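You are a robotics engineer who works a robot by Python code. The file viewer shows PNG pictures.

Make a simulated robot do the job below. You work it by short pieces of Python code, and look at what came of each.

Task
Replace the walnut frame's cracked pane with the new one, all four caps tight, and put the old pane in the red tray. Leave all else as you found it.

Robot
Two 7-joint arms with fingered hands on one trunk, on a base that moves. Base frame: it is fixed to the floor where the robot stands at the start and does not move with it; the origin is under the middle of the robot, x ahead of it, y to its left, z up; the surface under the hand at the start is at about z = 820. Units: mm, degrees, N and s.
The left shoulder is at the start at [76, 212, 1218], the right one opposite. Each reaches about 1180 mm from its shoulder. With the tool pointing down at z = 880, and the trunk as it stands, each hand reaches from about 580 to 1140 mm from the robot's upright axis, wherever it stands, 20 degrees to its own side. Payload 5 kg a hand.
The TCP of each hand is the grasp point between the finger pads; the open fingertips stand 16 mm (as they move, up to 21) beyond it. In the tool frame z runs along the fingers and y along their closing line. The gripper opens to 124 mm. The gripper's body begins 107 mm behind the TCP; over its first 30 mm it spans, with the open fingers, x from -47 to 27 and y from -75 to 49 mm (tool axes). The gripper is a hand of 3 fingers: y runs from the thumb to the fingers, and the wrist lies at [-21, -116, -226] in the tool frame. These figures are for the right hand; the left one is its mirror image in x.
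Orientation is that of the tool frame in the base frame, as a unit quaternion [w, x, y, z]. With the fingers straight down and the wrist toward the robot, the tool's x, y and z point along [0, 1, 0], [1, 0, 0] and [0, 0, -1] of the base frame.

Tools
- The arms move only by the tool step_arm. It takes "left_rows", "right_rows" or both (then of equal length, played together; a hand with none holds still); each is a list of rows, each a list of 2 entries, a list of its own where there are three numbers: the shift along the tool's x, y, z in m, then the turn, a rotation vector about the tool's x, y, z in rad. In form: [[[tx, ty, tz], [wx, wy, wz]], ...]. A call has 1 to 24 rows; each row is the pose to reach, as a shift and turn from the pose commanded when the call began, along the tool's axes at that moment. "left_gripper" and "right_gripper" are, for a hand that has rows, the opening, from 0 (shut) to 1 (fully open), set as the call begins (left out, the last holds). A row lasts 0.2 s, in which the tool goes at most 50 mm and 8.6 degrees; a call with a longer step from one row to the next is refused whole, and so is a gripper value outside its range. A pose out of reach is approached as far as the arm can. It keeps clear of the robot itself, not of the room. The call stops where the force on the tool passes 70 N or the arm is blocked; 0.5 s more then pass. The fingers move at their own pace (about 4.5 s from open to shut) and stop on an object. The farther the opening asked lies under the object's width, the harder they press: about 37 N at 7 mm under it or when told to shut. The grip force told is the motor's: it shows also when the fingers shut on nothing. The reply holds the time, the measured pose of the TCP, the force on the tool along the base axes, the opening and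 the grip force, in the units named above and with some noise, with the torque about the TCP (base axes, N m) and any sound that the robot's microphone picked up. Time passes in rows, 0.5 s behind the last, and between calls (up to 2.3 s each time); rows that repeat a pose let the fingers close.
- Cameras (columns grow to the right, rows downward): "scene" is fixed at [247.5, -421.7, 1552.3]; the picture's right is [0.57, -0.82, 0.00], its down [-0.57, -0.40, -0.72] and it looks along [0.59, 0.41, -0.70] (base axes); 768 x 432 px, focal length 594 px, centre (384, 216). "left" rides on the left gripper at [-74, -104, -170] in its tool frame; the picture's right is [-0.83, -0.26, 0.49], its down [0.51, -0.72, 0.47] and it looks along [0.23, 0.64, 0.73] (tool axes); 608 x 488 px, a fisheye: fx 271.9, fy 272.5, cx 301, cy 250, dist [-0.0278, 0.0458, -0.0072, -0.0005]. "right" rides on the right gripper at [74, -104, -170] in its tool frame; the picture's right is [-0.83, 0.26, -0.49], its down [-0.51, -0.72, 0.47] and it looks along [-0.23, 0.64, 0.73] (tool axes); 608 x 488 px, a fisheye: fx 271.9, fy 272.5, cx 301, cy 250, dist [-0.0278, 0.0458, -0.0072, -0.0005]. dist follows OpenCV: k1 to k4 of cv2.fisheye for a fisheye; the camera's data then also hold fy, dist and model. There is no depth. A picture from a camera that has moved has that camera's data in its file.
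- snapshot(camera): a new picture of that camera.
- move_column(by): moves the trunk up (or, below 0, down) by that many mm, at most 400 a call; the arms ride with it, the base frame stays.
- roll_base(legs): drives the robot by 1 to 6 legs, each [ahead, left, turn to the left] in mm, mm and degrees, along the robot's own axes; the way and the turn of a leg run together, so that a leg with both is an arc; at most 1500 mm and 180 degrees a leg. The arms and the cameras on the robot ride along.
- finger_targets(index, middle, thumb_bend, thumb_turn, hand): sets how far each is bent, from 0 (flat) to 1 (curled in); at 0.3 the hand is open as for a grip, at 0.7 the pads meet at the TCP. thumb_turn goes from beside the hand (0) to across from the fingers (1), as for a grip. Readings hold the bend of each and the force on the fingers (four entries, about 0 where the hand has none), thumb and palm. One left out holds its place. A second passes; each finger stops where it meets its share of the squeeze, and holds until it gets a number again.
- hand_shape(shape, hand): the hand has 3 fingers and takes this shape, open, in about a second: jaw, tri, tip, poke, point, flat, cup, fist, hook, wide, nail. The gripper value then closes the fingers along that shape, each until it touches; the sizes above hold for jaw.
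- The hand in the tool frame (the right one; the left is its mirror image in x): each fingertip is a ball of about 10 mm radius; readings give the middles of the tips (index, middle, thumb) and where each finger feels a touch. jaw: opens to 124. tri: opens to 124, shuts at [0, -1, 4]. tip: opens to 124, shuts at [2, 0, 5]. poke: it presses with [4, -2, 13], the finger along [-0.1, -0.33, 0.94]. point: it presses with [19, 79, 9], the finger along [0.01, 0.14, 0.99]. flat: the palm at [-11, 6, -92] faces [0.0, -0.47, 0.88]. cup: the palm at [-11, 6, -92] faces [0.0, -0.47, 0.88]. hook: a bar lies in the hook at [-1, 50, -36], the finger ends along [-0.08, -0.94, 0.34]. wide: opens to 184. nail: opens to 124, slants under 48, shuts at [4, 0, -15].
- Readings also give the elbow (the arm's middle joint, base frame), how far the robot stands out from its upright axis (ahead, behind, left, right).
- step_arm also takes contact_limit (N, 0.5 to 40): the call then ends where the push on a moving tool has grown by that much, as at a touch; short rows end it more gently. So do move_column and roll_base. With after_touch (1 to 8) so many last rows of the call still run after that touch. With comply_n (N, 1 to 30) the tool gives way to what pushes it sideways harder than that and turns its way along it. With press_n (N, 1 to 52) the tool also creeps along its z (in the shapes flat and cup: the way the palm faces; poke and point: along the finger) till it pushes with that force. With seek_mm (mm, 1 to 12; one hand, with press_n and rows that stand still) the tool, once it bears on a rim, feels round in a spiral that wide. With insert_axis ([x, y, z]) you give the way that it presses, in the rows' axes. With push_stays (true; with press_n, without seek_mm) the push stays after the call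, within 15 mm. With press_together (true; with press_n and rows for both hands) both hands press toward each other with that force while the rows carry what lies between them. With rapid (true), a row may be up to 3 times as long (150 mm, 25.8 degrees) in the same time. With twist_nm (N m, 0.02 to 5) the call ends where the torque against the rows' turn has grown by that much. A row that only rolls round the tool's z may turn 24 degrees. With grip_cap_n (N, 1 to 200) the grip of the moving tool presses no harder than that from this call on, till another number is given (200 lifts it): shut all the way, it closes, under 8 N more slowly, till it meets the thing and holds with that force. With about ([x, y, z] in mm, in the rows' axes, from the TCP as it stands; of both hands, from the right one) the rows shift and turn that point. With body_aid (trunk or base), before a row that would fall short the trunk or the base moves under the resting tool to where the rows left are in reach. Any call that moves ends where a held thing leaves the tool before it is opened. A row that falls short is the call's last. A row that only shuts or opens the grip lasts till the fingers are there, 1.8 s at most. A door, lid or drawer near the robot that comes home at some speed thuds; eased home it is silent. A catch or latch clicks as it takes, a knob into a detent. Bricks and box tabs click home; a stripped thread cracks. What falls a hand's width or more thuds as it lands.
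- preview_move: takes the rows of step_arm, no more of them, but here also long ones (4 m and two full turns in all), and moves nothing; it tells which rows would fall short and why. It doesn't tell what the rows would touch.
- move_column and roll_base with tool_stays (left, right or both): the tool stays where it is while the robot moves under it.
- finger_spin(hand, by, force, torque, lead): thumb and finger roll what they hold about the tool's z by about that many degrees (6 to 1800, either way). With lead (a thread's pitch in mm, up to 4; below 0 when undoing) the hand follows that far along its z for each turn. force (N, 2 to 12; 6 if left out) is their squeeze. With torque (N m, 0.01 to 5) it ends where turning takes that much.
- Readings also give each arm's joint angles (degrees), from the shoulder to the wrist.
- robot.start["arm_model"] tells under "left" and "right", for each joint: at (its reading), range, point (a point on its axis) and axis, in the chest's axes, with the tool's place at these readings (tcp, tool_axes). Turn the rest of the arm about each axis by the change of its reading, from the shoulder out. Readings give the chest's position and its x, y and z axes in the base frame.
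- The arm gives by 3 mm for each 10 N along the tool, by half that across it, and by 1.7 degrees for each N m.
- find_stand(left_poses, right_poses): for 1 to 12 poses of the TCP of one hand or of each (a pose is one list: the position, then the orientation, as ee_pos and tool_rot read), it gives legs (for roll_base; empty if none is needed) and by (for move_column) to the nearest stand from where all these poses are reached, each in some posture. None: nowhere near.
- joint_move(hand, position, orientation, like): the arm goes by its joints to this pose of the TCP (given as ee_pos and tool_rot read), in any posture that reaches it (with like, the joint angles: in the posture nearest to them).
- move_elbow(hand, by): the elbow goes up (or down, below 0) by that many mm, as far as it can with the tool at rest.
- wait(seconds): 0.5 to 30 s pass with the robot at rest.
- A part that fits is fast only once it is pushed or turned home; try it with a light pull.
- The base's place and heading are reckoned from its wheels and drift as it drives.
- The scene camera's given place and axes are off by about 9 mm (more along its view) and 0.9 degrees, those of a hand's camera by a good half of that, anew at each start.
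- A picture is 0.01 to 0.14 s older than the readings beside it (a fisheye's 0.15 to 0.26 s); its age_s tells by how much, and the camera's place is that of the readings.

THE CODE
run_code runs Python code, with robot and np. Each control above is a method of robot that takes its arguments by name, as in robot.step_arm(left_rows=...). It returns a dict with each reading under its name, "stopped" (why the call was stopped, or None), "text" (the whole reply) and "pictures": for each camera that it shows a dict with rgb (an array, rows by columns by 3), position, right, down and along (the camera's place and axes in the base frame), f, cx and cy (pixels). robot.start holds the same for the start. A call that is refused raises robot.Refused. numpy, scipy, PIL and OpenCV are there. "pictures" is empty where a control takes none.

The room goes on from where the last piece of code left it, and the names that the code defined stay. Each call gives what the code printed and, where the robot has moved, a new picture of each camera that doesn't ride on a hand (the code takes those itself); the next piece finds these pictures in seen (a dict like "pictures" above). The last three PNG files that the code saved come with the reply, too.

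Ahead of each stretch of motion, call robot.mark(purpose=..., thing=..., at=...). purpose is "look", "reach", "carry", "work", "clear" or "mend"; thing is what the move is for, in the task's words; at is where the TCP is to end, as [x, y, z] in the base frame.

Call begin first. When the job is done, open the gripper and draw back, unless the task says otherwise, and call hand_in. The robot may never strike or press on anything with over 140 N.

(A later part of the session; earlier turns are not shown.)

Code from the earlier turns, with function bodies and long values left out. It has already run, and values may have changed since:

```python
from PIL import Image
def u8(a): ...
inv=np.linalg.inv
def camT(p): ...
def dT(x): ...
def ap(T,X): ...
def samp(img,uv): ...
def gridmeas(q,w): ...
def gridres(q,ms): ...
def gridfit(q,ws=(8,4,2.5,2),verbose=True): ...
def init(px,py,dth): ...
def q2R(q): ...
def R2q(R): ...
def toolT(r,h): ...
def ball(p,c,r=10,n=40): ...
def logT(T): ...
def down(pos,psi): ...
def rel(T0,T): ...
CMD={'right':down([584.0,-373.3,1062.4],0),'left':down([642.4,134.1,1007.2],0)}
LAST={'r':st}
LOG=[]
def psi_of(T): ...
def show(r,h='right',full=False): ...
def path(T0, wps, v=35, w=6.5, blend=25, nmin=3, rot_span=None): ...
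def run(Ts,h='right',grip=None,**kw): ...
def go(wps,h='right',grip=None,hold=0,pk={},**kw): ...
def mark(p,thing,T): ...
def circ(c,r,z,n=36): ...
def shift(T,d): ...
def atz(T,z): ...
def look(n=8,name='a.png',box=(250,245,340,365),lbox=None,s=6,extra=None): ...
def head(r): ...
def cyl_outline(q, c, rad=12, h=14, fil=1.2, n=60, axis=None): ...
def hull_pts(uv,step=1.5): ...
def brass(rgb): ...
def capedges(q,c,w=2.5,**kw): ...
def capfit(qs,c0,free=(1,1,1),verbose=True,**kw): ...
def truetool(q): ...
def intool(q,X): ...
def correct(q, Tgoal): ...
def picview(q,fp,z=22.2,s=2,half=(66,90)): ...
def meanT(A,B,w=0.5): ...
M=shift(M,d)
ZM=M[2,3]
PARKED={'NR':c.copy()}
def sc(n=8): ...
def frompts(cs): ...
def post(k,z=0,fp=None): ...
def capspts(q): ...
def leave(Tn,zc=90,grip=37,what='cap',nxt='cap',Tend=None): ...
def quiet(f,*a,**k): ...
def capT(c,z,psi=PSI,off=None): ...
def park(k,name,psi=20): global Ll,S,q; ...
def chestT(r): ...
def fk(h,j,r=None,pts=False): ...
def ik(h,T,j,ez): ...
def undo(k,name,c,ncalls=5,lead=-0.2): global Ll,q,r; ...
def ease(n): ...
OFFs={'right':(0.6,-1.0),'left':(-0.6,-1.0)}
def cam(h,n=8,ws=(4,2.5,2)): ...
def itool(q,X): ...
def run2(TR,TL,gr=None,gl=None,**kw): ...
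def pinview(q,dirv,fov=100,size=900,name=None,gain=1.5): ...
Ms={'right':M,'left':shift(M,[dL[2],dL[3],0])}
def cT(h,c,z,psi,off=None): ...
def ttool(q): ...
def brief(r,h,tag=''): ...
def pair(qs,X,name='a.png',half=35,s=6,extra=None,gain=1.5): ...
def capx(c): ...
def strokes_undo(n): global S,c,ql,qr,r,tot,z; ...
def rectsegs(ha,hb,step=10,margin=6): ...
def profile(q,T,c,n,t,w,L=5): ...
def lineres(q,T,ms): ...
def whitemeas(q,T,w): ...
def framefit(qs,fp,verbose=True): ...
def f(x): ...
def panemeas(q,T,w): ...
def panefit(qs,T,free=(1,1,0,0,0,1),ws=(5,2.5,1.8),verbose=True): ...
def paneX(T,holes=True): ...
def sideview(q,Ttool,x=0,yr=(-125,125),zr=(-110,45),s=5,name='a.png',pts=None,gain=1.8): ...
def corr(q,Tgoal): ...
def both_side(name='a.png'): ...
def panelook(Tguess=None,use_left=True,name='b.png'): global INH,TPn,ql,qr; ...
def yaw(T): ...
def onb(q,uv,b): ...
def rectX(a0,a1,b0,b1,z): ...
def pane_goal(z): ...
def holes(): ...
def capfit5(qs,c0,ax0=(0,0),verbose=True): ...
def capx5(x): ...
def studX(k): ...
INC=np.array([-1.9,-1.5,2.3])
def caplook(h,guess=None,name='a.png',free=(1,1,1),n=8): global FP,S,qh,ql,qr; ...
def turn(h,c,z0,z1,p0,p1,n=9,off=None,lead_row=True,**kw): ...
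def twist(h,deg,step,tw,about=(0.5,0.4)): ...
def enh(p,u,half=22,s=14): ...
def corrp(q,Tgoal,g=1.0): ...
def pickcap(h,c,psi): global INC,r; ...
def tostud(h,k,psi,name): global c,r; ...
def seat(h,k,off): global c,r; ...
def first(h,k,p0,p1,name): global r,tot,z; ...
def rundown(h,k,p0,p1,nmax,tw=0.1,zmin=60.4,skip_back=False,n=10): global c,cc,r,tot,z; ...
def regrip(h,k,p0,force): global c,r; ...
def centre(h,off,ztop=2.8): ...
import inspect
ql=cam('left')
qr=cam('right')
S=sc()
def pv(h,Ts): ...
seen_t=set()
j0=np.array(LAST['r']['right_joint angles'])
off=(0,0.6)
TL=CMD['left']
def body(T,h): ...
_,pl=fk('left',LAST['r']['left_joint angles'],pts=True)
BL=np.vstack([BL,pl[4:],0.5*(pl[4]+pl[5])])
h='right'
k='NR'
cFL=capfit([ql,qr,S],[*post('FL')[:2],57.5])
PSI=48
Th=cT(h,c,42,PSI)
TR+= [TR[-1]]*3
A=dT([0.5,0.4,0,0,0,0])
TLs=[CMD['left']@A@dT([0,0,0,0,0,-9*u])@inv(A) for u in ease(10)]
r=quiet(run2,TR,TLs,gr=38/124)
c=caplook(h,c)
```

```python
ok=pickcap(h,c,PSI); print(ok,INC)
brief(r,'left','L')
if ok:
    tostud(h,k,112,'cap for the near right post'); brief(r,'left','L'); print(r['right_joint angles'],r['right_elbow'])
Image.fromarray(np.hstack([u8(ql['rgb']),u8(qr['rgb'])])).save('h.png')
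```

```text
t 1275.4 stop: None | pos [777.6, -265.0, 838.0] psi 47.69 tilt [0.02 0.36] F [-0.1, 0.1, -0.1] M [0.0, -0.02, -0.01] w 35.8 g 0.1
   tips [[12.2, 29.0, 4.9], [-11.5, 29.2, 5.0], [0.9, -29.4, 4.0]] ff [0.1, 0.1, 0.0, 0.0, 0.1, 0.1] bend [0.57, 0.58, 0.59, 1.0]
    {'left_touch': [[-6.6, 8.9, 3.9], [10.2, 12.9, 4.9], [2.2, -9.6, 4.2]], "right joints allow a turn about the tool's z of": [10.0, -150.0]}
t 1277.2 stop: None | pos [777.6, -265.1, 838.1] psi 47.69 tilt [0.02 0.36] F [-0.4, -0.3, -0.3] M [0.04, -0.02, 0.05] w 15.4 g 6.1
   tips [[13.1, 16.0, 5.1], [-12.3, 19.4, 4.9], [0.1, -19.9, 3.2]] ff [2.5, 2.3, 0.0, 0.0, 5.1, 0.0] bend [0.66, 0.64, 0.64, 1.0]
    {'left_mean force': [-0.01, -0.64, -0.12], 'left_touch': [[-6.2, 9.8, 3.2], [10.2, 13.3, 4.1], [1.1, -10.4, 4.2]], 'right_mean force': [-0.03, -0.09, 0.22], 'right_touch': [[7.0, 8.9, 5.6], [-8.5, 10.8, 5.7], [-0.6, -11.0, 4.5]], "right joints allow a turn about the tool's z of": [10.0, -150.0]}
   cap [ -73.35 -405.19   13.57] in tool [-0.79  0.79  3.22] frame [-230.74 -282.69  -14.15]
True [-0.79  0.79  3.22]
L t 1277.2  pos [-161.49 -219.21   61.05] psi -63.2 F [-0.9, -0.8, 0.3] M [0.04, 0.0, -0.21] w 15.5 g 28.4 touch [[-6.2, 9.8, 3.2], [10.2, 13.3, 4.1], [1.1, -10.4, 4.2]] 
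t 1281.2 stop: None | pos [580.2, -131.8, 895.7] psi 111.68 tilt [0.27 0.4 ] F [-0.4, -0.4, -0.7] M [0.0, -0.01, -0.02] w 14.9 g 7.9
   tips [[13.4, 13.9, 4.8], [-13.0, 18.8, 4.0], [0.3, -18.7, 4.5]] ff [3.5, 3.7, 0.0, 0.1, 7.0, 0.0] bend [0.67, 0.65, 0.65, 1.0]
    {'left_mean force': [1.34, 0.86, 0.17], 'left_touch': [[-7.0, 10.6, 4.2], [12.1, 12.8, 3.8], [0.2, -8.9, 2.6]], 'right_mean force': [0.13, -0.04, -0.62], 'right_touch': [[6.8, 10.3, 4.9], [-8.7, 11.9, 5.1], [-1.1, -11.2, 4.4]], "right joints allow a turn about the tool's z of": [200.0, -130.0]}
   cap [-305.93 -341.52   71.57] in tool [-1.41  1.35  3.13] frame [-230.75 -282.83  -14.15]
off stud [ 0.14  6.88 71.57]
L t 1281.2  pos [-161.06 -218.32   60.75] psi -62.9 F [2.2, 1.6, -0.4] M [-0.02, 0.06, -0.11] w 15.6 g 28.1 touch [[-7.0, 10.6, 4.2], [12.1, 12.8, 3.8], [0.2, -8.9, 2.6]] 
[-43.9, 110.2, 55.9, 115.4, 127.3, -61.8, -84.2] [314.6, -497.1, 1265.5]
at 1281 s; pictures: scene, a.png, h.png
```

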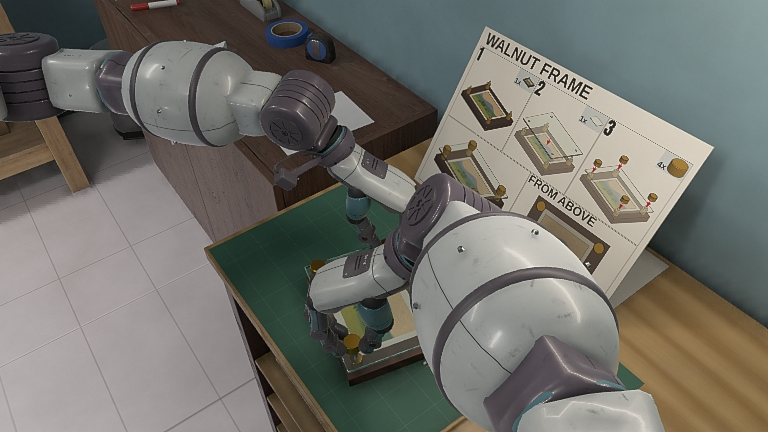

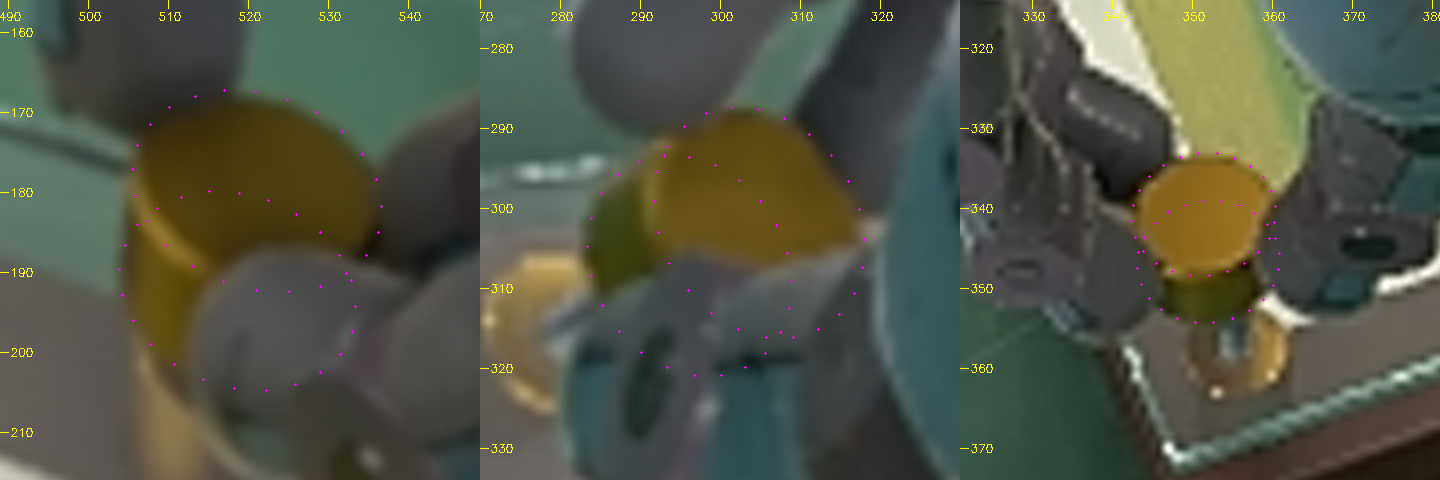

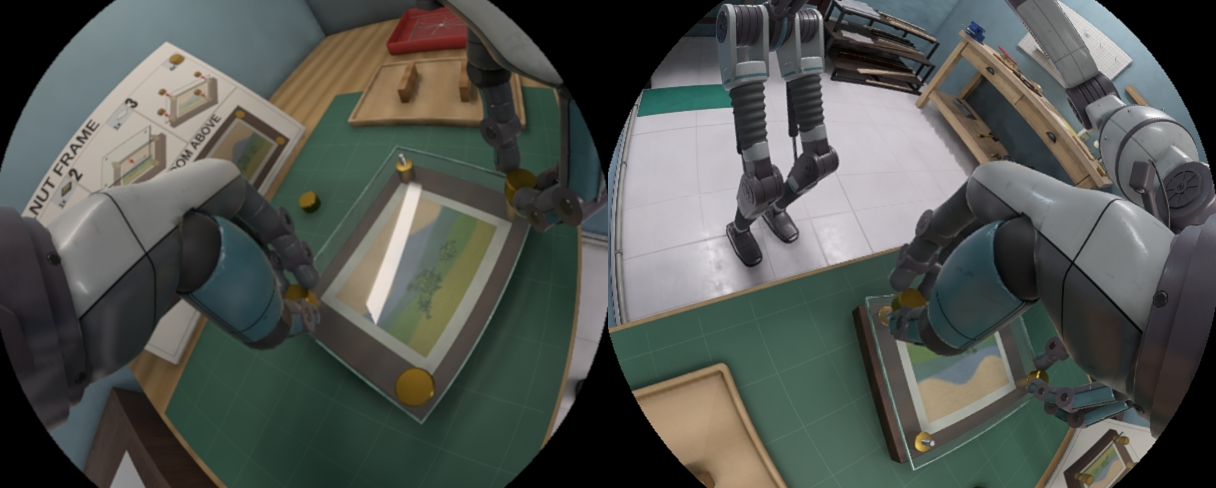

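```python
print('cmd',CMD['right'][:3,3],'meas',r['right_ee_pos'],'cam',ttool(qr)[:3,3])
print('L cmd',CMD['left'][:3,3],'meas',r['left_ee_pos'],'cam',ttool(ql)[:3,3])
c=caplook(h); print('off stud',c-post(k),'cam',ttool(qr)[:3,3])
seen_t=set()
for r_ in LOG[-9:]:
    if r_['t'] in seen_t: continue
    seen_t.add(r_['t']); print(r_['t'],r_['left_torque'],r_['left_contact_force'],r_['left_fingertips'],r_['left_finger forces'],r_['left_bend'],r_['chest position'],r_['robot x, y, heading'])
x=robot.snapshot(camera='left'); print({k_:v for k_,v in x.items() if k_ not in('pictures',)})
cFL=capfit([ql,qr,S],cFL); print('FL in left tool',itool(ql,cFL))
pair([ql,qr,S],cFL-[0,0,8],'b.png',extra=capx(cFL),half=30,s=8)
```

```text
cmd [ 578.34 -135.46  893.87] meas [580.2, -131.8, 895.7] cam [ 580.29 -129.9   896.33]
L cmd [761.37 -61.2  882.  ] meas [760.3, -61.1, 880.8] cam [761.33 -61.13 880.68]
   cap [-305.97 -341.51   71.55] in tool [-1.4   1.36  3.1 ] frame [-230.77 -282.83  -14.16]
off stud [ 0.12  6.88 71.55] cam [ 580.28 -129.88  896.29]
1261.0 [-0.01, 0.02, 0.02] [-0.5, 0.3, 0.0] [[-11.6, 25.8, 6.0], [13.0, 25.0, 4.3], [-0.2, -27.3, 4.5]] [0.0, 0.1, 0.0, 0.0, 0.1, 0.0] [0.6, 0.6, 0.59, 1.0] [111.3, 152.6, 1231.3] [49.1, 154.8, -0.1]
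1262.9 [0.01, -0.02, 0.0] [-2.6, -1.1, -0.2] [[-12.5, 13.6, 3.6], [13.1, 16.6, 4.2], [-1.1, -17.5, 3.3]] [9.6, 11.4, 0.1, 0.1, 21.6, 0.0] [0.68, 0.66, 0.64, 1.0] [109.6, 153.7, 1231.7] [49.1, 154.8, -0.1]
1269.1 [-0.03, -0.02, 0.26] [-0.1, -0.9, -0.3] [[-12.0, 13.8, 3.7], [11.0, 18.3, 4.8], [-0.3, -17.4, 2.8]] [11.9, 23.4, 0.1, 0.0, 25.3, 0.1] [0.68, 0.65, 0.65, 1.0] [109.6, 153.3, 1230.9] [49.1, 154.8, -0.1]
1270.0 [0.0, -0.01, 0.2] [0.7, -1.3, -0.4] [[-12.0, 13.8, 3.7], [11.0, 18.3, 4.8], [2.0, -16.8, 3.1]] [11.7, 23.6, 0.0, 0.0, 25.2, 0.1] [0.68, 0.64, 0.65, 1.0] [109.7, 153.3, 1230.8] [49.1, 154.8, -0.1]
1273.3 [0.02, -0.01, 0.0] [-1.4, -1.3, 0.0] [[-12.1, 12.0, 3.9], [11.6, 18.5, 4.9], [2.6, -16.9, 2.8]] [14.1, 21.6, 0.0, 0.0, 23.9, 0.1] [0.7, 0.64, 0.65, 1.0] [109.5, 153.2, 1230.8] [49.1, 154.8, -0.1]
1275.4 [0.01, -0.06, -0.12] [-0.4, -1.2, -0.1] [[-12.1, 12.0, 3.9], [11.6, 18.5, 4.9], [2.5, -17.6, 3.7]] [16.5, 22.4, 0.1, 0.0, 24.6, 0.0] [0.69, 0.64, 0.65, 1.0] [109.7, 153.2, 1230.8] [49.1, 154.8, -0.1]
1277.2 [0.04, 0.0, -0.21] [-0.9, -0.8, 0.3] [[-12.1, 12.0, 3.9], [13.7, 18.7, 4.3], [1.0, -17.0, 3.2]] [12.9, 20.0, 0.0, 0.0, 23.8, 0.1] [0.7, 0.64, 0.65, 1.0] [109.7, 153.3, 1230.8] [49.1, 154.8, -0.1]
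1281.2 [-0.02, 0.06, -0.11] [2.2, 1.6, -0.4] [[-13.0, 12.3, 3.9], [13.8, 17.6, 4.0], [0.1, -17.5, 2.8]] [10.5, 20.0, 0.0, 0.0, 24.5, 0.0] [0.69, 0.65, 0.65, 1.0] [110.7, 153.8, 1232.4] [49.1, 154.8, -0.1]
{'stopped': None, 'text': 'taken', 'taken': ''}
cap [-155.58 -217.02   56.67] [36, 23, 0] 0.45
FL in left tool [3.83 2.59 3.95]
at 1281 s; pictures: a.png, b.png
```

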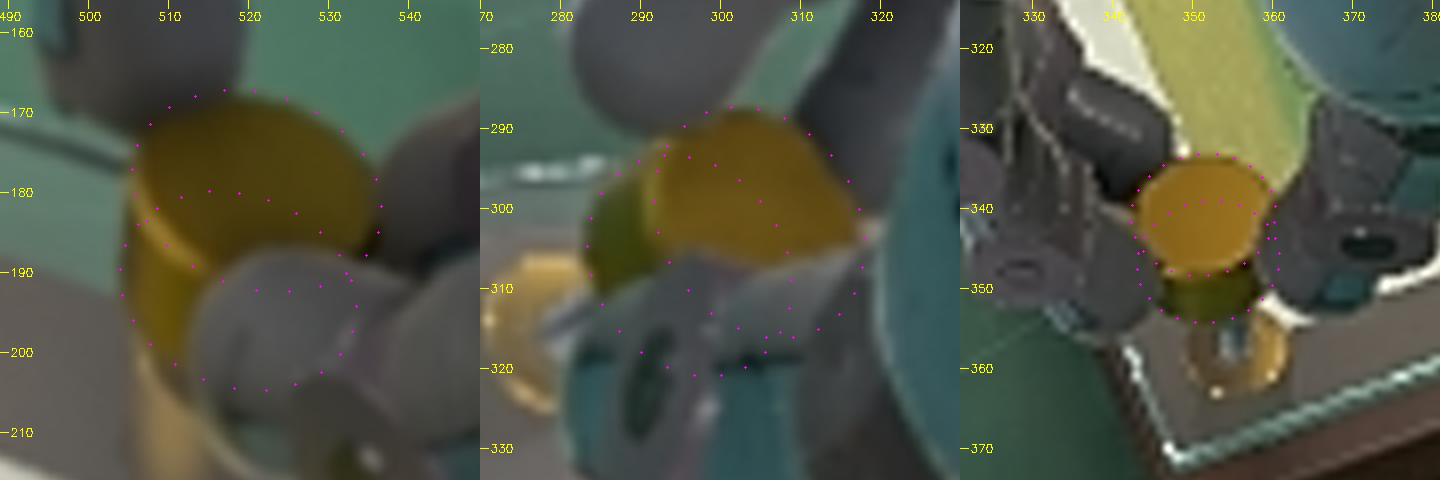

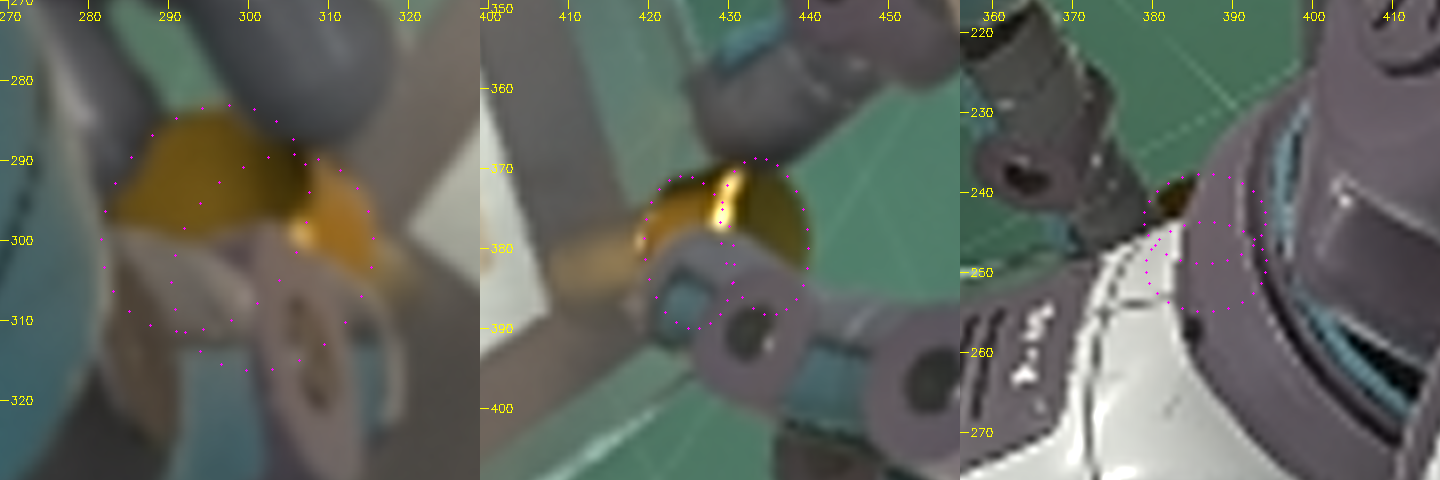

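```python
o_=(c-post(k))[:2]
d=M[:3,:3]@np.array([-o_[0]*0.8,-o_[1]*0.8,-(c[2]-69.0)])
mark('carry','cap for the near right post',shift(CMD[h],d+[0,0,-7]))
TR=[shift(CMD[h],d*u) for u in (0.3,0.75,1,1,1,1)]
r=quiet(run2,TR,[CMD['left']],gr=0.0,gl=0.0,grip_cap_n=8); brief(r,'right','R'); brief(r,'left','L')
c=caplook(h); print('off stud',c-post(k),'cmd',CMD[h][:3,3],'meas',r['right_ee_pos'],'cam',ttool(qr)[:3,3])
```

```text
R t 1282.7  pos [-304.02 -353.67   72.65] psi 111.7 F [-0.8, 0.3, -0.5] M [-0.02, 0.02, 0.01] w 14.9 g 7.9 touch [[7.6, 10.0, 4.6], [-9.2, 11.8, 4.9], [-1.0, -10.4, 4.7]] 
L t 1282.7  pos [-160.8  -218.44   60.75] psi -62.9 F [3.0, -0.8, 1.1] M [-0.02, 0.02, -0.01] w 16.8 g 8.5 touch [[-5.7, 10.1, 4.1], [9.8, 12.8, 4.4], [0.7, -10.4, 4.1]] 
   cap [-304.9  -348.46   69.3 ] in tool [-1.37  1.33  3.01] frame [-230.76 -282.82  -14.17]
off stud [ 1.2  -0.09 69.3 ] cmd [ 576.42 -140.62  891.32] meas [578.9, -140.2, 894.3] cam [ 579.   -136.75  893.95]
at 1283 s; pictures: scene, a.png
```

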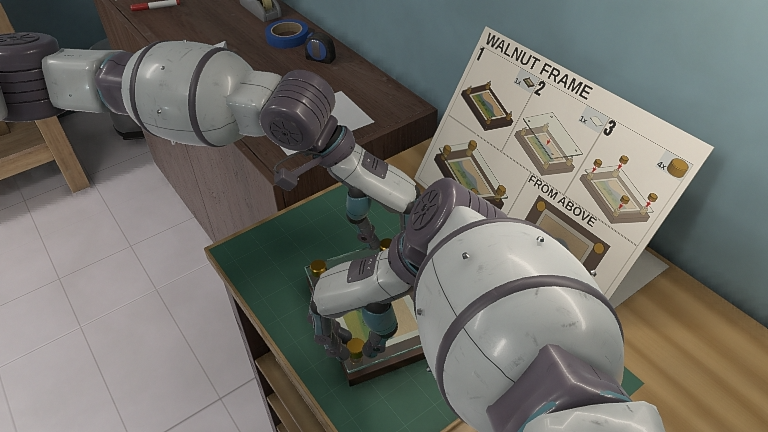

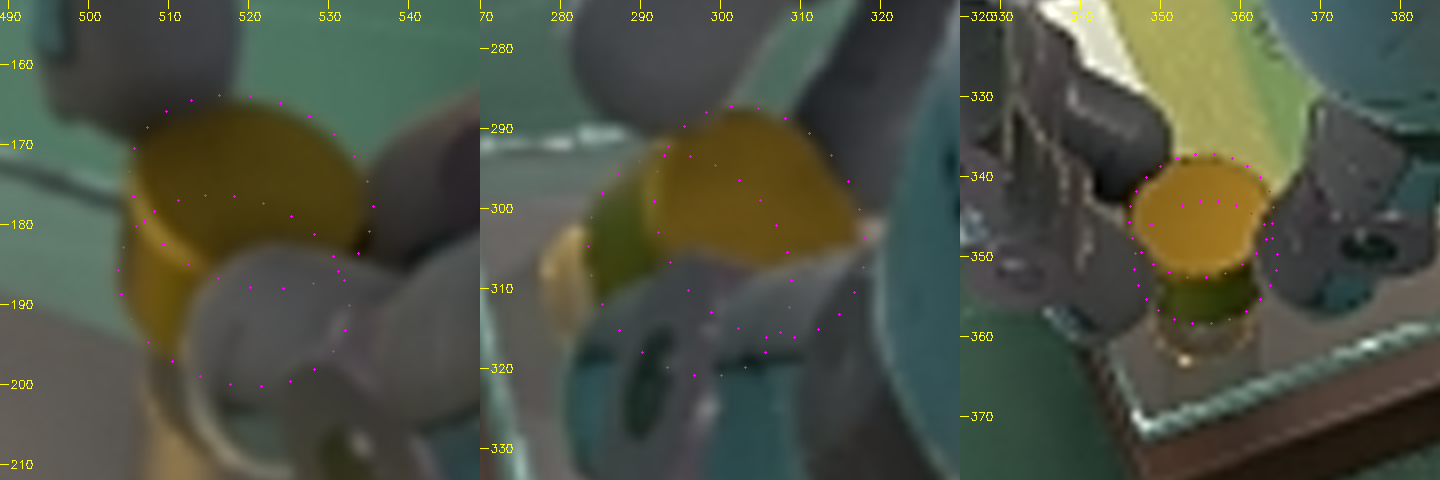

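```python
pair([ql,qr,S],post(k,45),'a.png',extra=np.vstack([studX(k),circ(post(k),9,20,20)]),half=24,s=10,gain=2)
pair([ql,qr],post('FR',45),'b.png',extra=np.vstack([studX('FR'),circ(post('FR'),9,20,20)]),half=24,s=10,gain=2)
```

```text
at 1283 s; pictures: a.png, b.png
```

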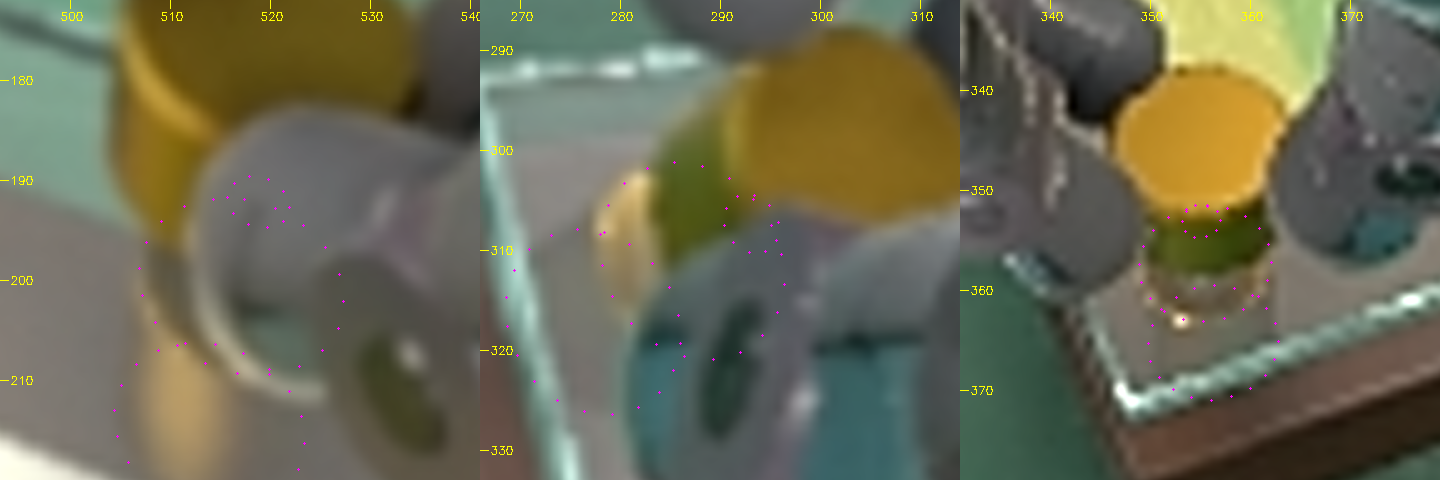

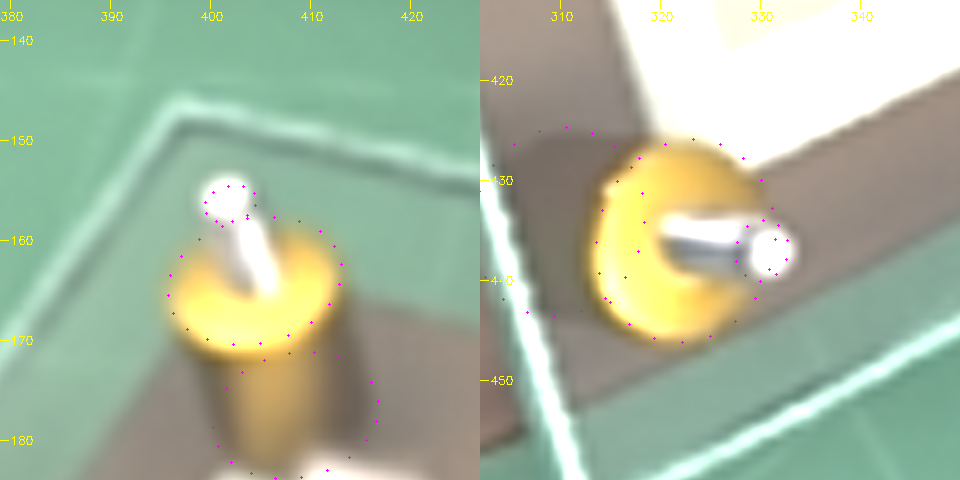

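```python
seat(h,k,(1.0,0.1)); brief(r,'left','L'); print('cmd',CMD[h][:3,3],'meas',r['right_ee_pos'],'cam',ttool(qr)[:3,3])
```

```text
t 1285.0 stop: stopped in row 9 (right hand): the force on the tool changed by as much as was asked; the commanded pose now lies on the row's line, as far along as the tool got | pos [577.5, -139.9, 886.6] psi 111.68 tilt [0.27 0.4 ] F [-0.3, -0.4, -1.4] M [-0.04, -0.05, 0.0] w 14.7 g 7.6
   tips [[13.4, 13.9, 4.8], [-13.0, 18.8, 4.0], [0.3, -18.7, 4.5]] ff [3.8, 3.8, 0.0, 0.0, 6.7, 0.0] bend [0.67, 0.64, 0.65, 1.0]
    {'left_touch': [[-6.7, 9.9, 4.1], [9.7, 13.3, 4.2], [1.2, -10.6, 4.2]], 'right_touch': [[6.7, 9.8, 4.4], [-9.5, 11.7, 4.3], [-0.7, -9.6, 3.9]], "right joints allow a turn about the tool's z of": [210.0, -130.0], 'stopped in row 9 (right hand)': "the force on the tool changed by as much as was asked; the commanded pose now lies on the row's line, as far along as the tool got"}
   cap [-306.4  -348.46   60.98] in tool [-1.12  1.16  3.24] frame [-231.34 -282.8   -14.08]
off stud [ 0.18  0.02 60.98]
L t 1285.0 stopped in row 9 (right hand): the force on the tool changed by as much as was asked; the commanded pose now l pos [-161.22 -218.16   60.65] psi -62.8 F [0.0, 0.6, -0.9] M [0.02, 0.02, -0.02] w 16.9 g 7.9 touch [[-6.7, 9.9, 4.1], [9.7, 13.3, 4.2], [1.2, -10.6, 4.2]] 
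cmd [ 575.45 -140.38  886.6 ] meas [577.5, -139.9, 886.6] cam [ 577.75 -136.    885.87]
at 1285 s; pictures: scene, a.png
```

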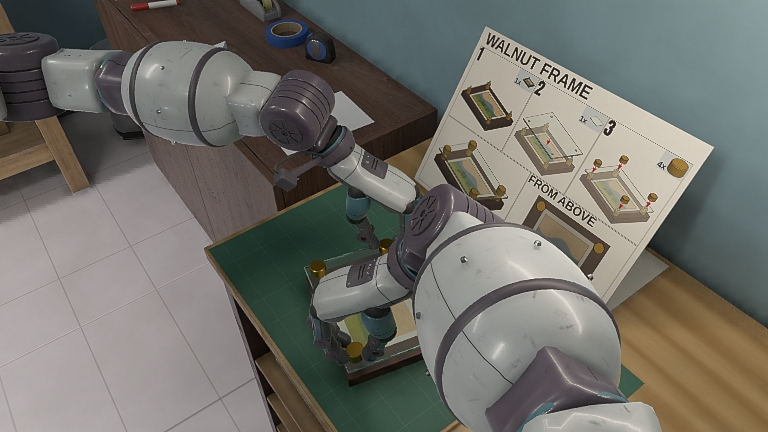

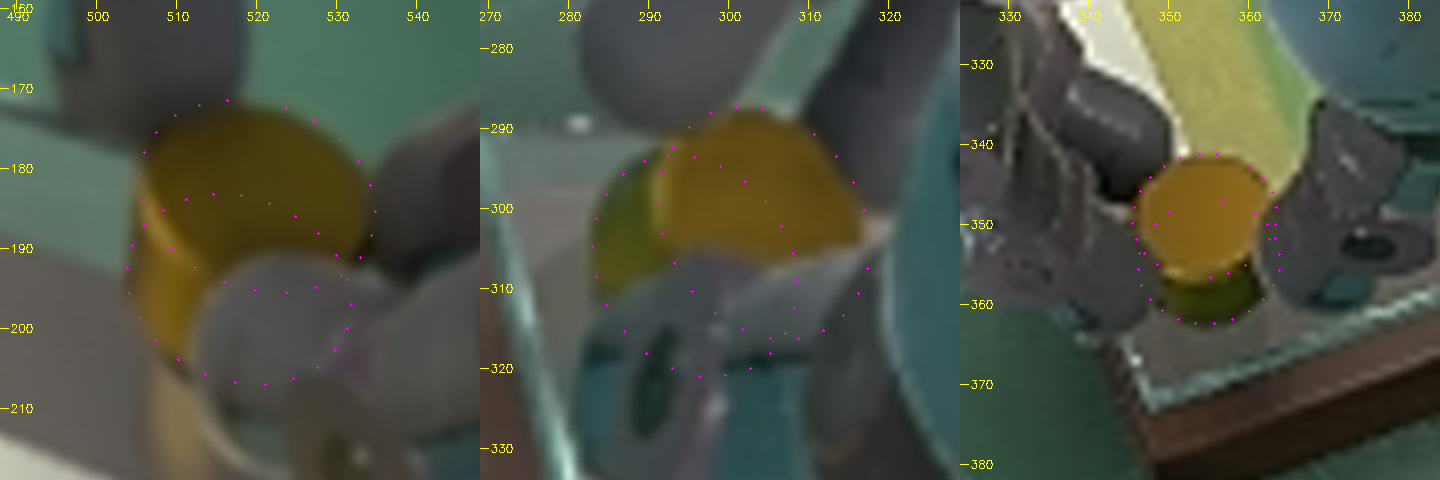

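```python
P0,P1=112,8
pn=post(k); mark('work','near right cap',cT(h,pn,60,P1))
e=itool(qh,c); ax=ap(inv(Ms[h])@CMD[h],[e[0],e[1],0]); print('ax',ax,'post',pn)
a1=np.r_[0.5*(ax[:2]+pn[:2]),62.2]; a0=np.r_[ax[:2],63.0]
Ts=[cT(h,a0+(a1-a0)*u,(a0+(a1-a0)*u)[2],P0+(P1-P0)*u,e) for u in ease(14)]
r=quiet(run,Ts,h,twist_nm=0.12); brief(r,h,'first'); brief(r,'left','L'); print(r['right_joint angles'])
tot=P0-P1
c=caplook(h,c); print('off stud',c-post(k),'cmd',ap(inv(Ms[h]),CMD[h][:3,3]),'cam',ap(inv(Ms[h]),ttool(qr)[:3,3]))
```

```text
ax [-307.15 -353.38   64.95] post [-306.58 -348.47    0.  ]
first t 1288.3  pos [-306.74 -348.05   63.15] psi 7.7 F [-0.8, 3.0, 2.5] M [0.09, 0.0, 0.06] w 13.6 g 7.5 touch [[6.2, 8.8, 4.8], [-7.5, 12.4, 5.1], [-1.0, -10.7, 3.8]] 
L t 1288.3  pos [-160.28 -217.83   61.45] psi -62.8 F [1.6, -0.5, -0.3] M [-0.01, 0.03, -0.01] w 17.0 g 8.0 touch [[-6.3, 9.7, 3.8], [9.8, 12.7, 4.2], [0.9, -10.1, 3.5]] 
[-39.9, 99.2, 48.1, 141.2, 40.0, -55.4, 69.1]
   cap [-305.77 -348.75   60.81] in tool [-1.26  0.56  2.7 ] frame [-230.97 -282.67  -13.83]
off stud [ 0.15 -0.09 60.81] cmd [-308.41 -350.46   62.2 ] cam [-306.85 -347.9    63.51]
at 1288 s; pictures: scene, a.png
```

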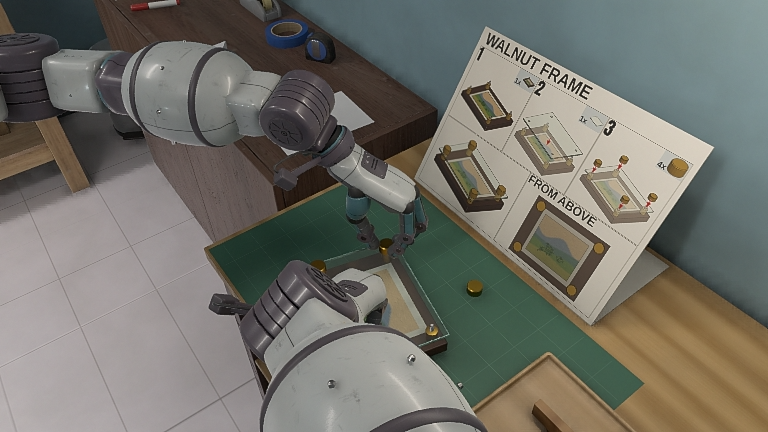

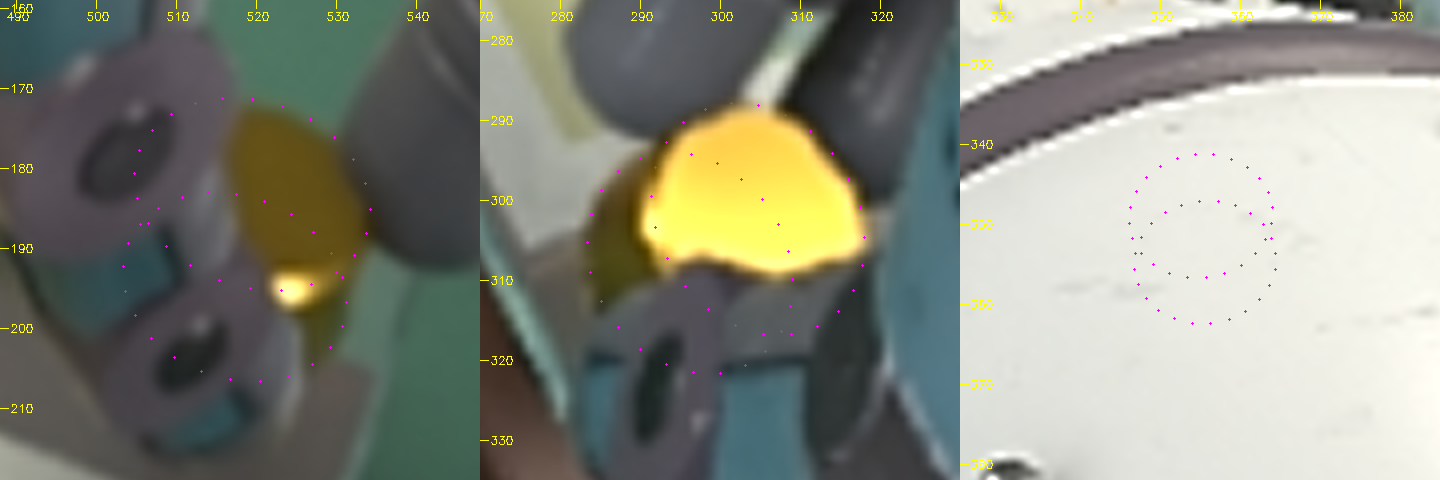

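```python
cc=np.array([-307.2,-350.8]); z=61.6
res=rundown(h,k,P0,P1,3,tw=0.1,n=12); print(res,cc); brief(r,'left','L'); print(r['right_joint angles'],r['right_elbow'])
```

```text
cap [-305.96 -348.56   60.89] in tool [ 1.52 -1.08  0.8 ] frame [-231.05 -282.72  -13.87]
fwd 208 z 62.0 t 1296.3  pos [-305.56 -348.38   61.85] psi 7.9 F [0.7, 0.2, -0.3] M [0.02, -0.03, -0.01] w 14.1 g 5.4 touch [[8.3, 9.2, 4.7], [-8.7, 9.8, 4.6], [-1.0, -12.5, 3.6]] 
   cap [-306.98 -348.35   60.65] in tool [ 1.16 -0.38  1.24] frame [-231.72 -282.81  -14.2 ]
fwd 312 z 62.1 t 1303.7  pos [-303.81 -349.46   61.55] psi 7.5 F [-1.8, -0.9, 0.4] M [-0.03, 0.05, 0.0] w 13.9 g 7.7 touch [[6.9, 9.3, 5.1], [-7.9, 9.7, 5.1], [-0.5, -12.4, 3.8]] 
   cap [-306.23 -348.8    60.34] in tool [ 1.5  -1.28  2.29] frame [-231.27 -282.9   -13.83]
fwd 416 z 61.5 t 1311.5  pos [-305.14 -350.78   62.75] psi 7.9 F [2.2, 0.8, 1.5] M [0.0, -0.01, 0.03] w 15.5 g 7.8 touch [[8.4, 9.3, 5.2], [-9.7, 8.7, 5.0], [-0.9, -13.0, 3.0]] 
more [-307.19 -351.81]
L t 1311.5  pos [-160.08 -218.08   61.35] psi -62.7 F [0.9, -0.7, 0.2] M [0.0, 0.03, -0.01] w 17.8 g 7.9 touch [[-5.7, 9.7, 5.0], [10.4, 12.8, 3.8], [1.0, -11.6, 3.7]] 
[-26.4, 102.4, 32.8, 141.0, 38.5, -52.6, 73.1] [240.1, -522.5, 1264.8]
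at 1311 s; pictures: scene, a.png
```

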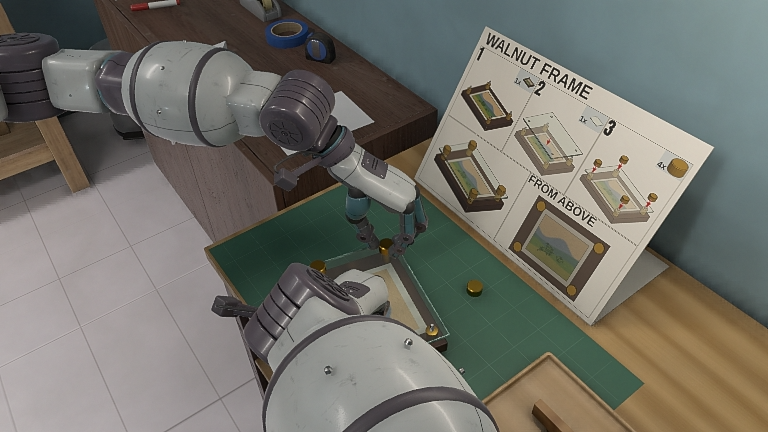

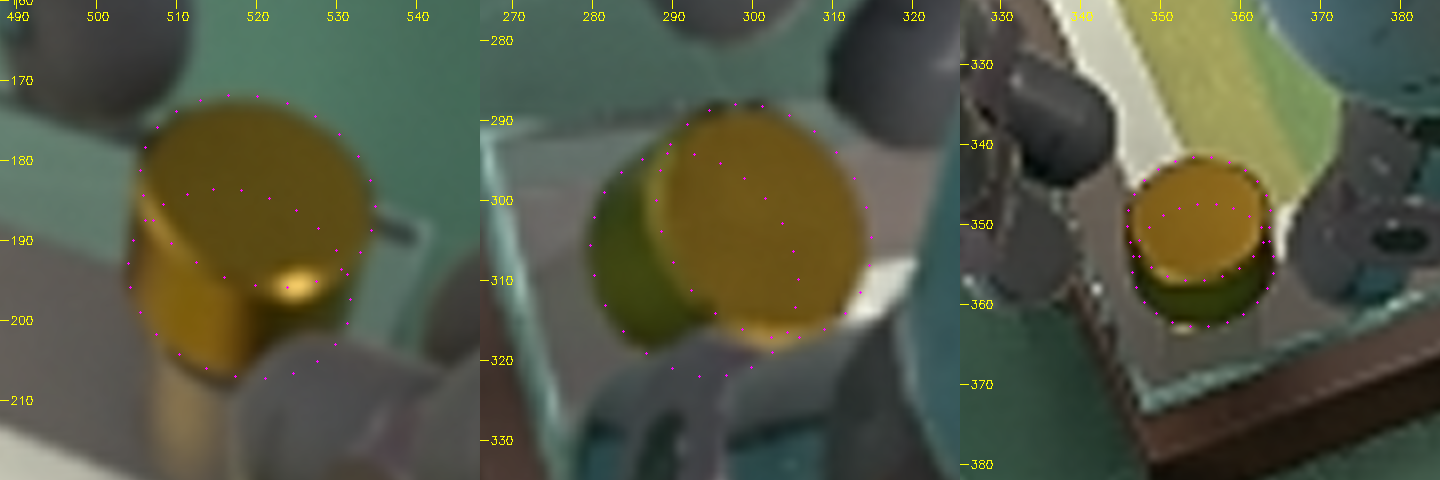

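```python
res=rundown(h,k,P0,P1,5,tw=0.1,n=12); print(res,cc); brief(r,'left','L'); print(r['right_joint angles'],r['right_elbow'])
```

```text
cap [-306.04 -349.22   60.09] in tool [ 2.26 -1.33  1.76] frame [-231.49 -283.14  -13.66]
fwd 520 z 61.3 t 1319.0  pos [-305.97 -352.34   61.75] psi 7.9 F [0.7, -0.5, 0.0] M [-0.05, 0.01, 0.04] w 15.2 g 8.2 touch [[7.2, 11.3, 4.1], [-6.7, 10.6, 4.9], [0.1, -12.1, 4.1]] 
   cap [-306.66 -350.26   59.86] in tool [ 2.01 -0.58  1.87] frame [-231.99 -284.05  -13.62]
fwd 625 z 61.0 t 1326.5  pos [-305.11 -350.87   60.65] psi 7.9 F [1.7, 0.7, 0.9] M [0.04, -0.02, -0.01] w 14.6 g 5.7 touch [[9.6, 9.2, 4.5], [-8.5, 9.0, 5.0], [-0.7, -11.5, 4.4]] 
   cap [-306.65 -349.3    59.51] in tool [ 1.44 -0.06  1.75] frame [-231.95 -283.14  -13.71]
fwd 729 z 60.8 t 1333.9  pos [-307.29 -351.     61.45] psi 7.7 F [0.9, -0.2, -0.3] M [0.01, 0.02, 0.0] w 15.3 g 8.6 touch [[7.3, 10.5, 4.7], [-7.2, 11.1, 4.8], [1.5, -11.2, 3.7]] 
   cap [-307.66 -349.3    59.27] in tool [1.36 1.28 2.08] frame [-232.58 -283.61  -14.04]
fwd 833 z 60.4 t 1341.3  pos [-306.41 -350.8    60.55] psi 7.9 F [1.0, 0.8, -0.2] M [0.0, 0.0, 0.02] w 17.2 g 5.5 touch [[8.0, 10.8, 4.7], [-7.9, 11.0, 5.2], [-0.6, -11.2, 3.2]] 
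   cap [-306.72 -349.2    59.04] in tool [0.15 0.76 1.99] frame [-231.85 -283.36  -13.86]
fwd 937 z 60.1 t 1348.7  pos [-306.81 -351.15   59.95] psi 7.9 F [0.6, 0.3, -0.1] M [0.04, 0.0, 0.04] w 14.0 g 5.6 touch [[7.3, 8.6, 5.4], [-8.3, 10.3, 5.3], [-0.1, -12.4, 4.0]] 
more [-307.54 -353.2 ]
L t 1348.7  pos [-160.02 -219.75   61.75] psi -62.8 F [0.0, 0.0, 1.6] M [0.0, 0.01, -0.03] w 14.6 g 8.2 touch [[-7.9, 8.6, 5.3], [8.6, 12.8, 5.1], [-0.4, -11.1, 3.7]] 
[-26.6, 101.5, 33.1, 141.1, 38.6, -52.4, 72.4] [234.1, -524.7, 1260.6]
at 1349 s; pictures: scene, a.png
```

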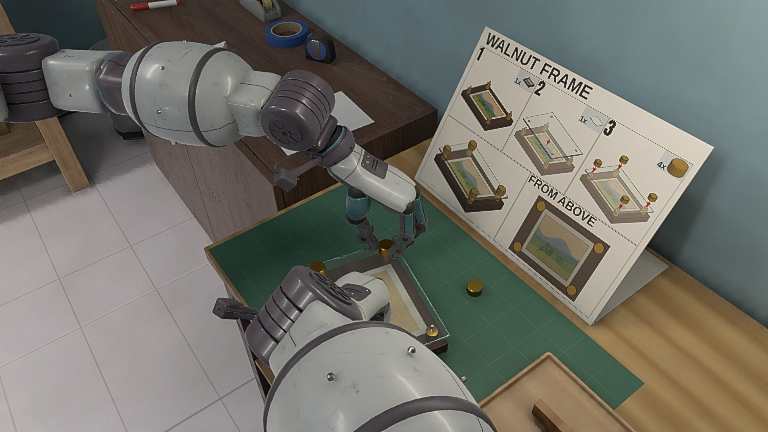

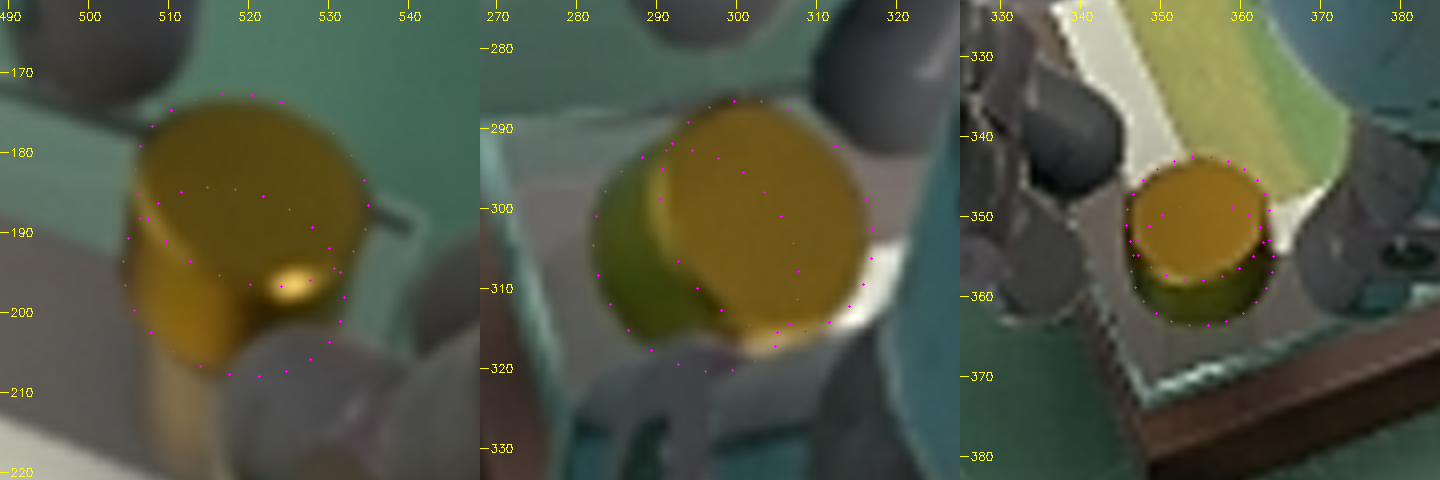

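```python
res=rundown(h,k,P0,P1,6,tw=0.1,n=12,zmin=60.2); print(res,cc); brief(r,'left','L'); print(r['right_joint angles'],r['right_elbow'])
```

```text
cap [-306.04 -350.27   58.63] in tool [ 1.03 -0.33  1.46] frame [-231.67 -283.83  -13.44]
fwd 1041 z 60.1 t 1356.7  pos [-305.34 -352.33   59.55] psi 7.7 F [1.2, -0.1, -3.0] M [0.01, -0.03, 0.02] w 16.4 g 8.1 touch [[8.9, 9.9, 4.8], [-8.2, 10.9, 4.3], [-1.0, -11.1, 3.5]] 
   cap [-305.54 -350.83   58.38] in tool [-0.02 -1.64  2.35] frame [-231.33 -284.13  -13.18]
fwd 1146 z 59.8 t 1365.0  pos [-306.49 -351.46   59.75] psi 7.9 F [4.2, 1.5, 0.3] M [0.0, -0.04, 0.02] w 16.4 g 7.8 touch [[6.5, 8.2, 5.3], [-7.5, 11.3, 4.9], [0.4, -12.5, 3.5]] 
   cap [-305.38 -350.71   58.12] in tool [ 0.43 -0.08  2.12] frame [-231.33 -283.91  -13.14]
fwd 1250 z 59.8 t 1373.5  pos [-304.36 -352.09   59.95] psi 7.7 F [0.5, 0.8, 0.3] M [0.01, -0.02, 0.01] w 16.3 g 5.7 touch [[8.2, 9.4, 4.9], [-8.2, 10.8, 4.3], [-1.1, -11.3, 3.4]] 
   cap [-305.7  -350.52   57.86] in tool [ 0.85 -0.38  2.07] frame [-231.61 -283.82  -13.2 ]
fwd 1354 z 59.9 t 1381.0  pos [-304.65 -351.87   60.05] psi 7.9 F [2.8, 0.1, 0.5] M [0.01, -0.01, 0.01] w 15.0 g 7.9 touch [[7.1, 8.9, 4.7], [-7.6, 10.7, 4.9], [0.0, -11.8, 3.2]] 
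   cap [-306.01 -351.25   57.62] in tool [ 0.57 -0.75  3.4 ] frame [-231.63 -284.77  -13.36]
fwd 1458 z 59.4 t 1388.5  pos [-304.53 -351.62   60.85] psi 7.9 F [3.4, 1.5, -0.1] M [-0.02, -0.03, 0.02] w 16.2 g 7.2 touch [[7.1, 7.2, 5.1], [-8.5, 10.4, 5.4], [-0.7, -11.9, 4.2]] 
   cap [-305.58 -351.4    57.23] in tool [-0.58 -2.06  3.26] frame [-231.43 -284.61  -13.12]
fwd 1562 z 59.3 t 1396.0  pos [-305.73 -351.51   60.85] psi 7.9 F [2.7, 1.7, -0.5] M [-0.02, 0.0, 0.1] w 16.5 g 7.9 touch [[4.7, 7.0, 4.2], [-9.2, 11.3, 5.8], [-1.7, -11.6, 3.7]] 
more [-306.66 -353.97]
L t 1396.0  pos [-160.97 -219.77   61.25] psi -62.9 F [-2.9, -1.9, 0.0] M [0.02, 0.03, 0.0] w 17.6 g 8.0 touch [[-8.2, 9.8, 4.1], [9.1, 11.9, 4.1], [0.5, -11.0, 4.3]] 
[-16.5, 103.0, 24.8, 141.7, 40.0, -51.3, 73.3] [238.3, -523.8, 1271.0]
at 1396 s; pictures: scene, a.png
```

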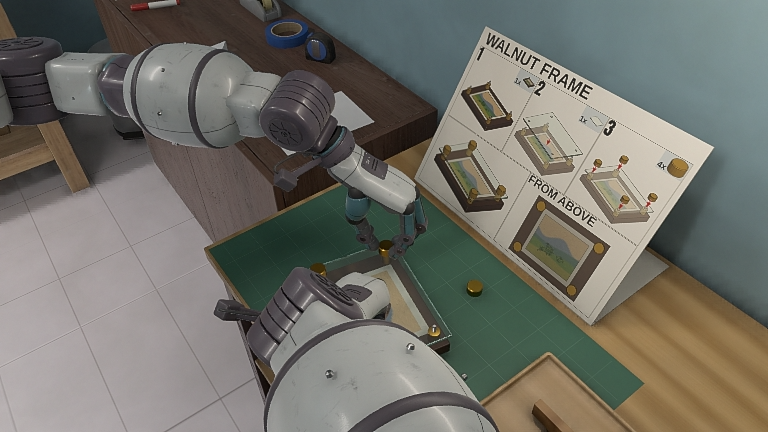

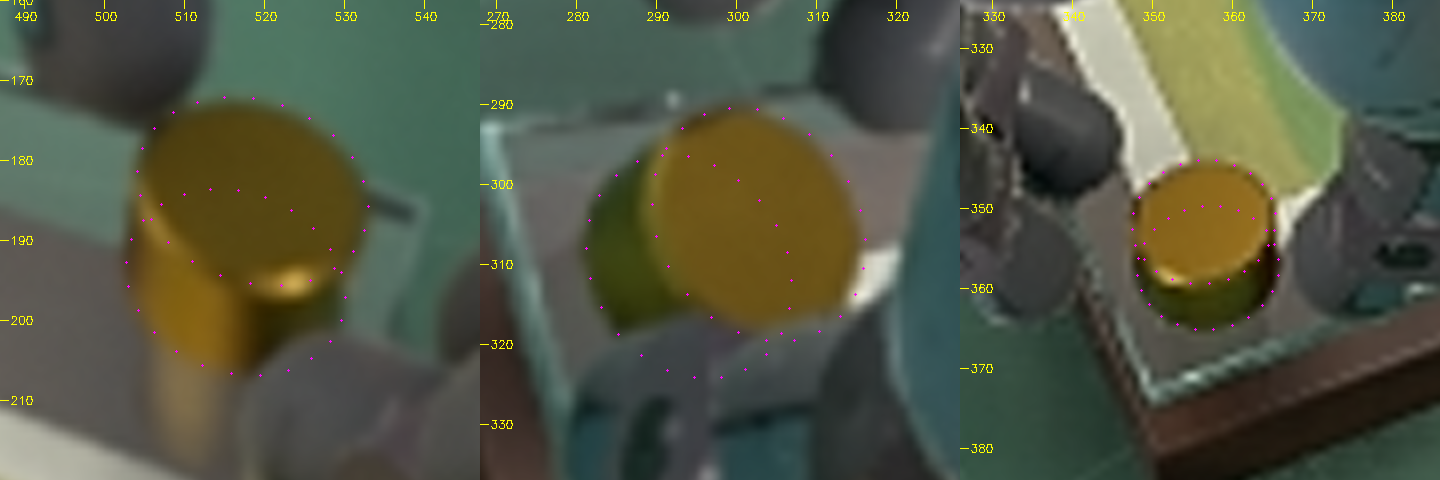

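```python
def snug(h,k,p0,force=26,tw=0.24,deg=54):
    global r,c
    Ts=[CMD[h]]+[cT(h,cc,z,psi_of(CMD[h])+(p0-psi_of(CMD[h]))*u) for u in ease(8)]
    r=quiet(run,Ts+[Ts[-1]],h,grip=32/124)
    c=caplook(h,[*post(k)[:2],c[2]-0.3],n=8); e=itool(qh,c)
    if np.linalg.norm(e[:2]-OFFs[h])>5 or e[2]>5.5: return False
    T=CMD[h]@dT([0.8*(e[0]-OFFs[h][0]),0.8*(e[1]-OFFs[h][1]),np.clip(e[2]-3.2,-1,1),0,0,0])
    r=quiet(run,[meanT(CMD[h],T),T,T,T],h,grip=0,grip_cap_n=force); brief(r,h,'grip'); print(r[h+'_fingertips'],r[h+'_finger forces'])
    return r[h+'_gripper_width']>10 and all(t is not None for t in r.get(h+'_touch',[None]))
ok=snug(h,k,108); print(ok)
if ok:
    r=twist(h,48,2,0.24,about=(0,0.5)); brief(r,'left','L'); c=caplook(h,c)
```

```text
cap [-303.33 -353.91   57.07] in tool [-0.73 -3.88  2.01] frame [-230.41 -285.77  -12.08]
grip t 1401.0  pos [-303.8  -355.5    60.25] psi 107.6 F [-1.2, 1.7, 0.4] M [-0.01, -0.02, -0.04] w 18.4 g 7.2 touch [[5.9, 8.5, 4.9], None, None] 
[[11.6, 15.2, 4.9], [-12.6, 18.5, 4.9], [0.2, -23.1, 4.0]] [1.0, 0.1, 0.0, 0.1, 0.2, 0.1]
False
at 1401 s; pictures: scene, a.png
```

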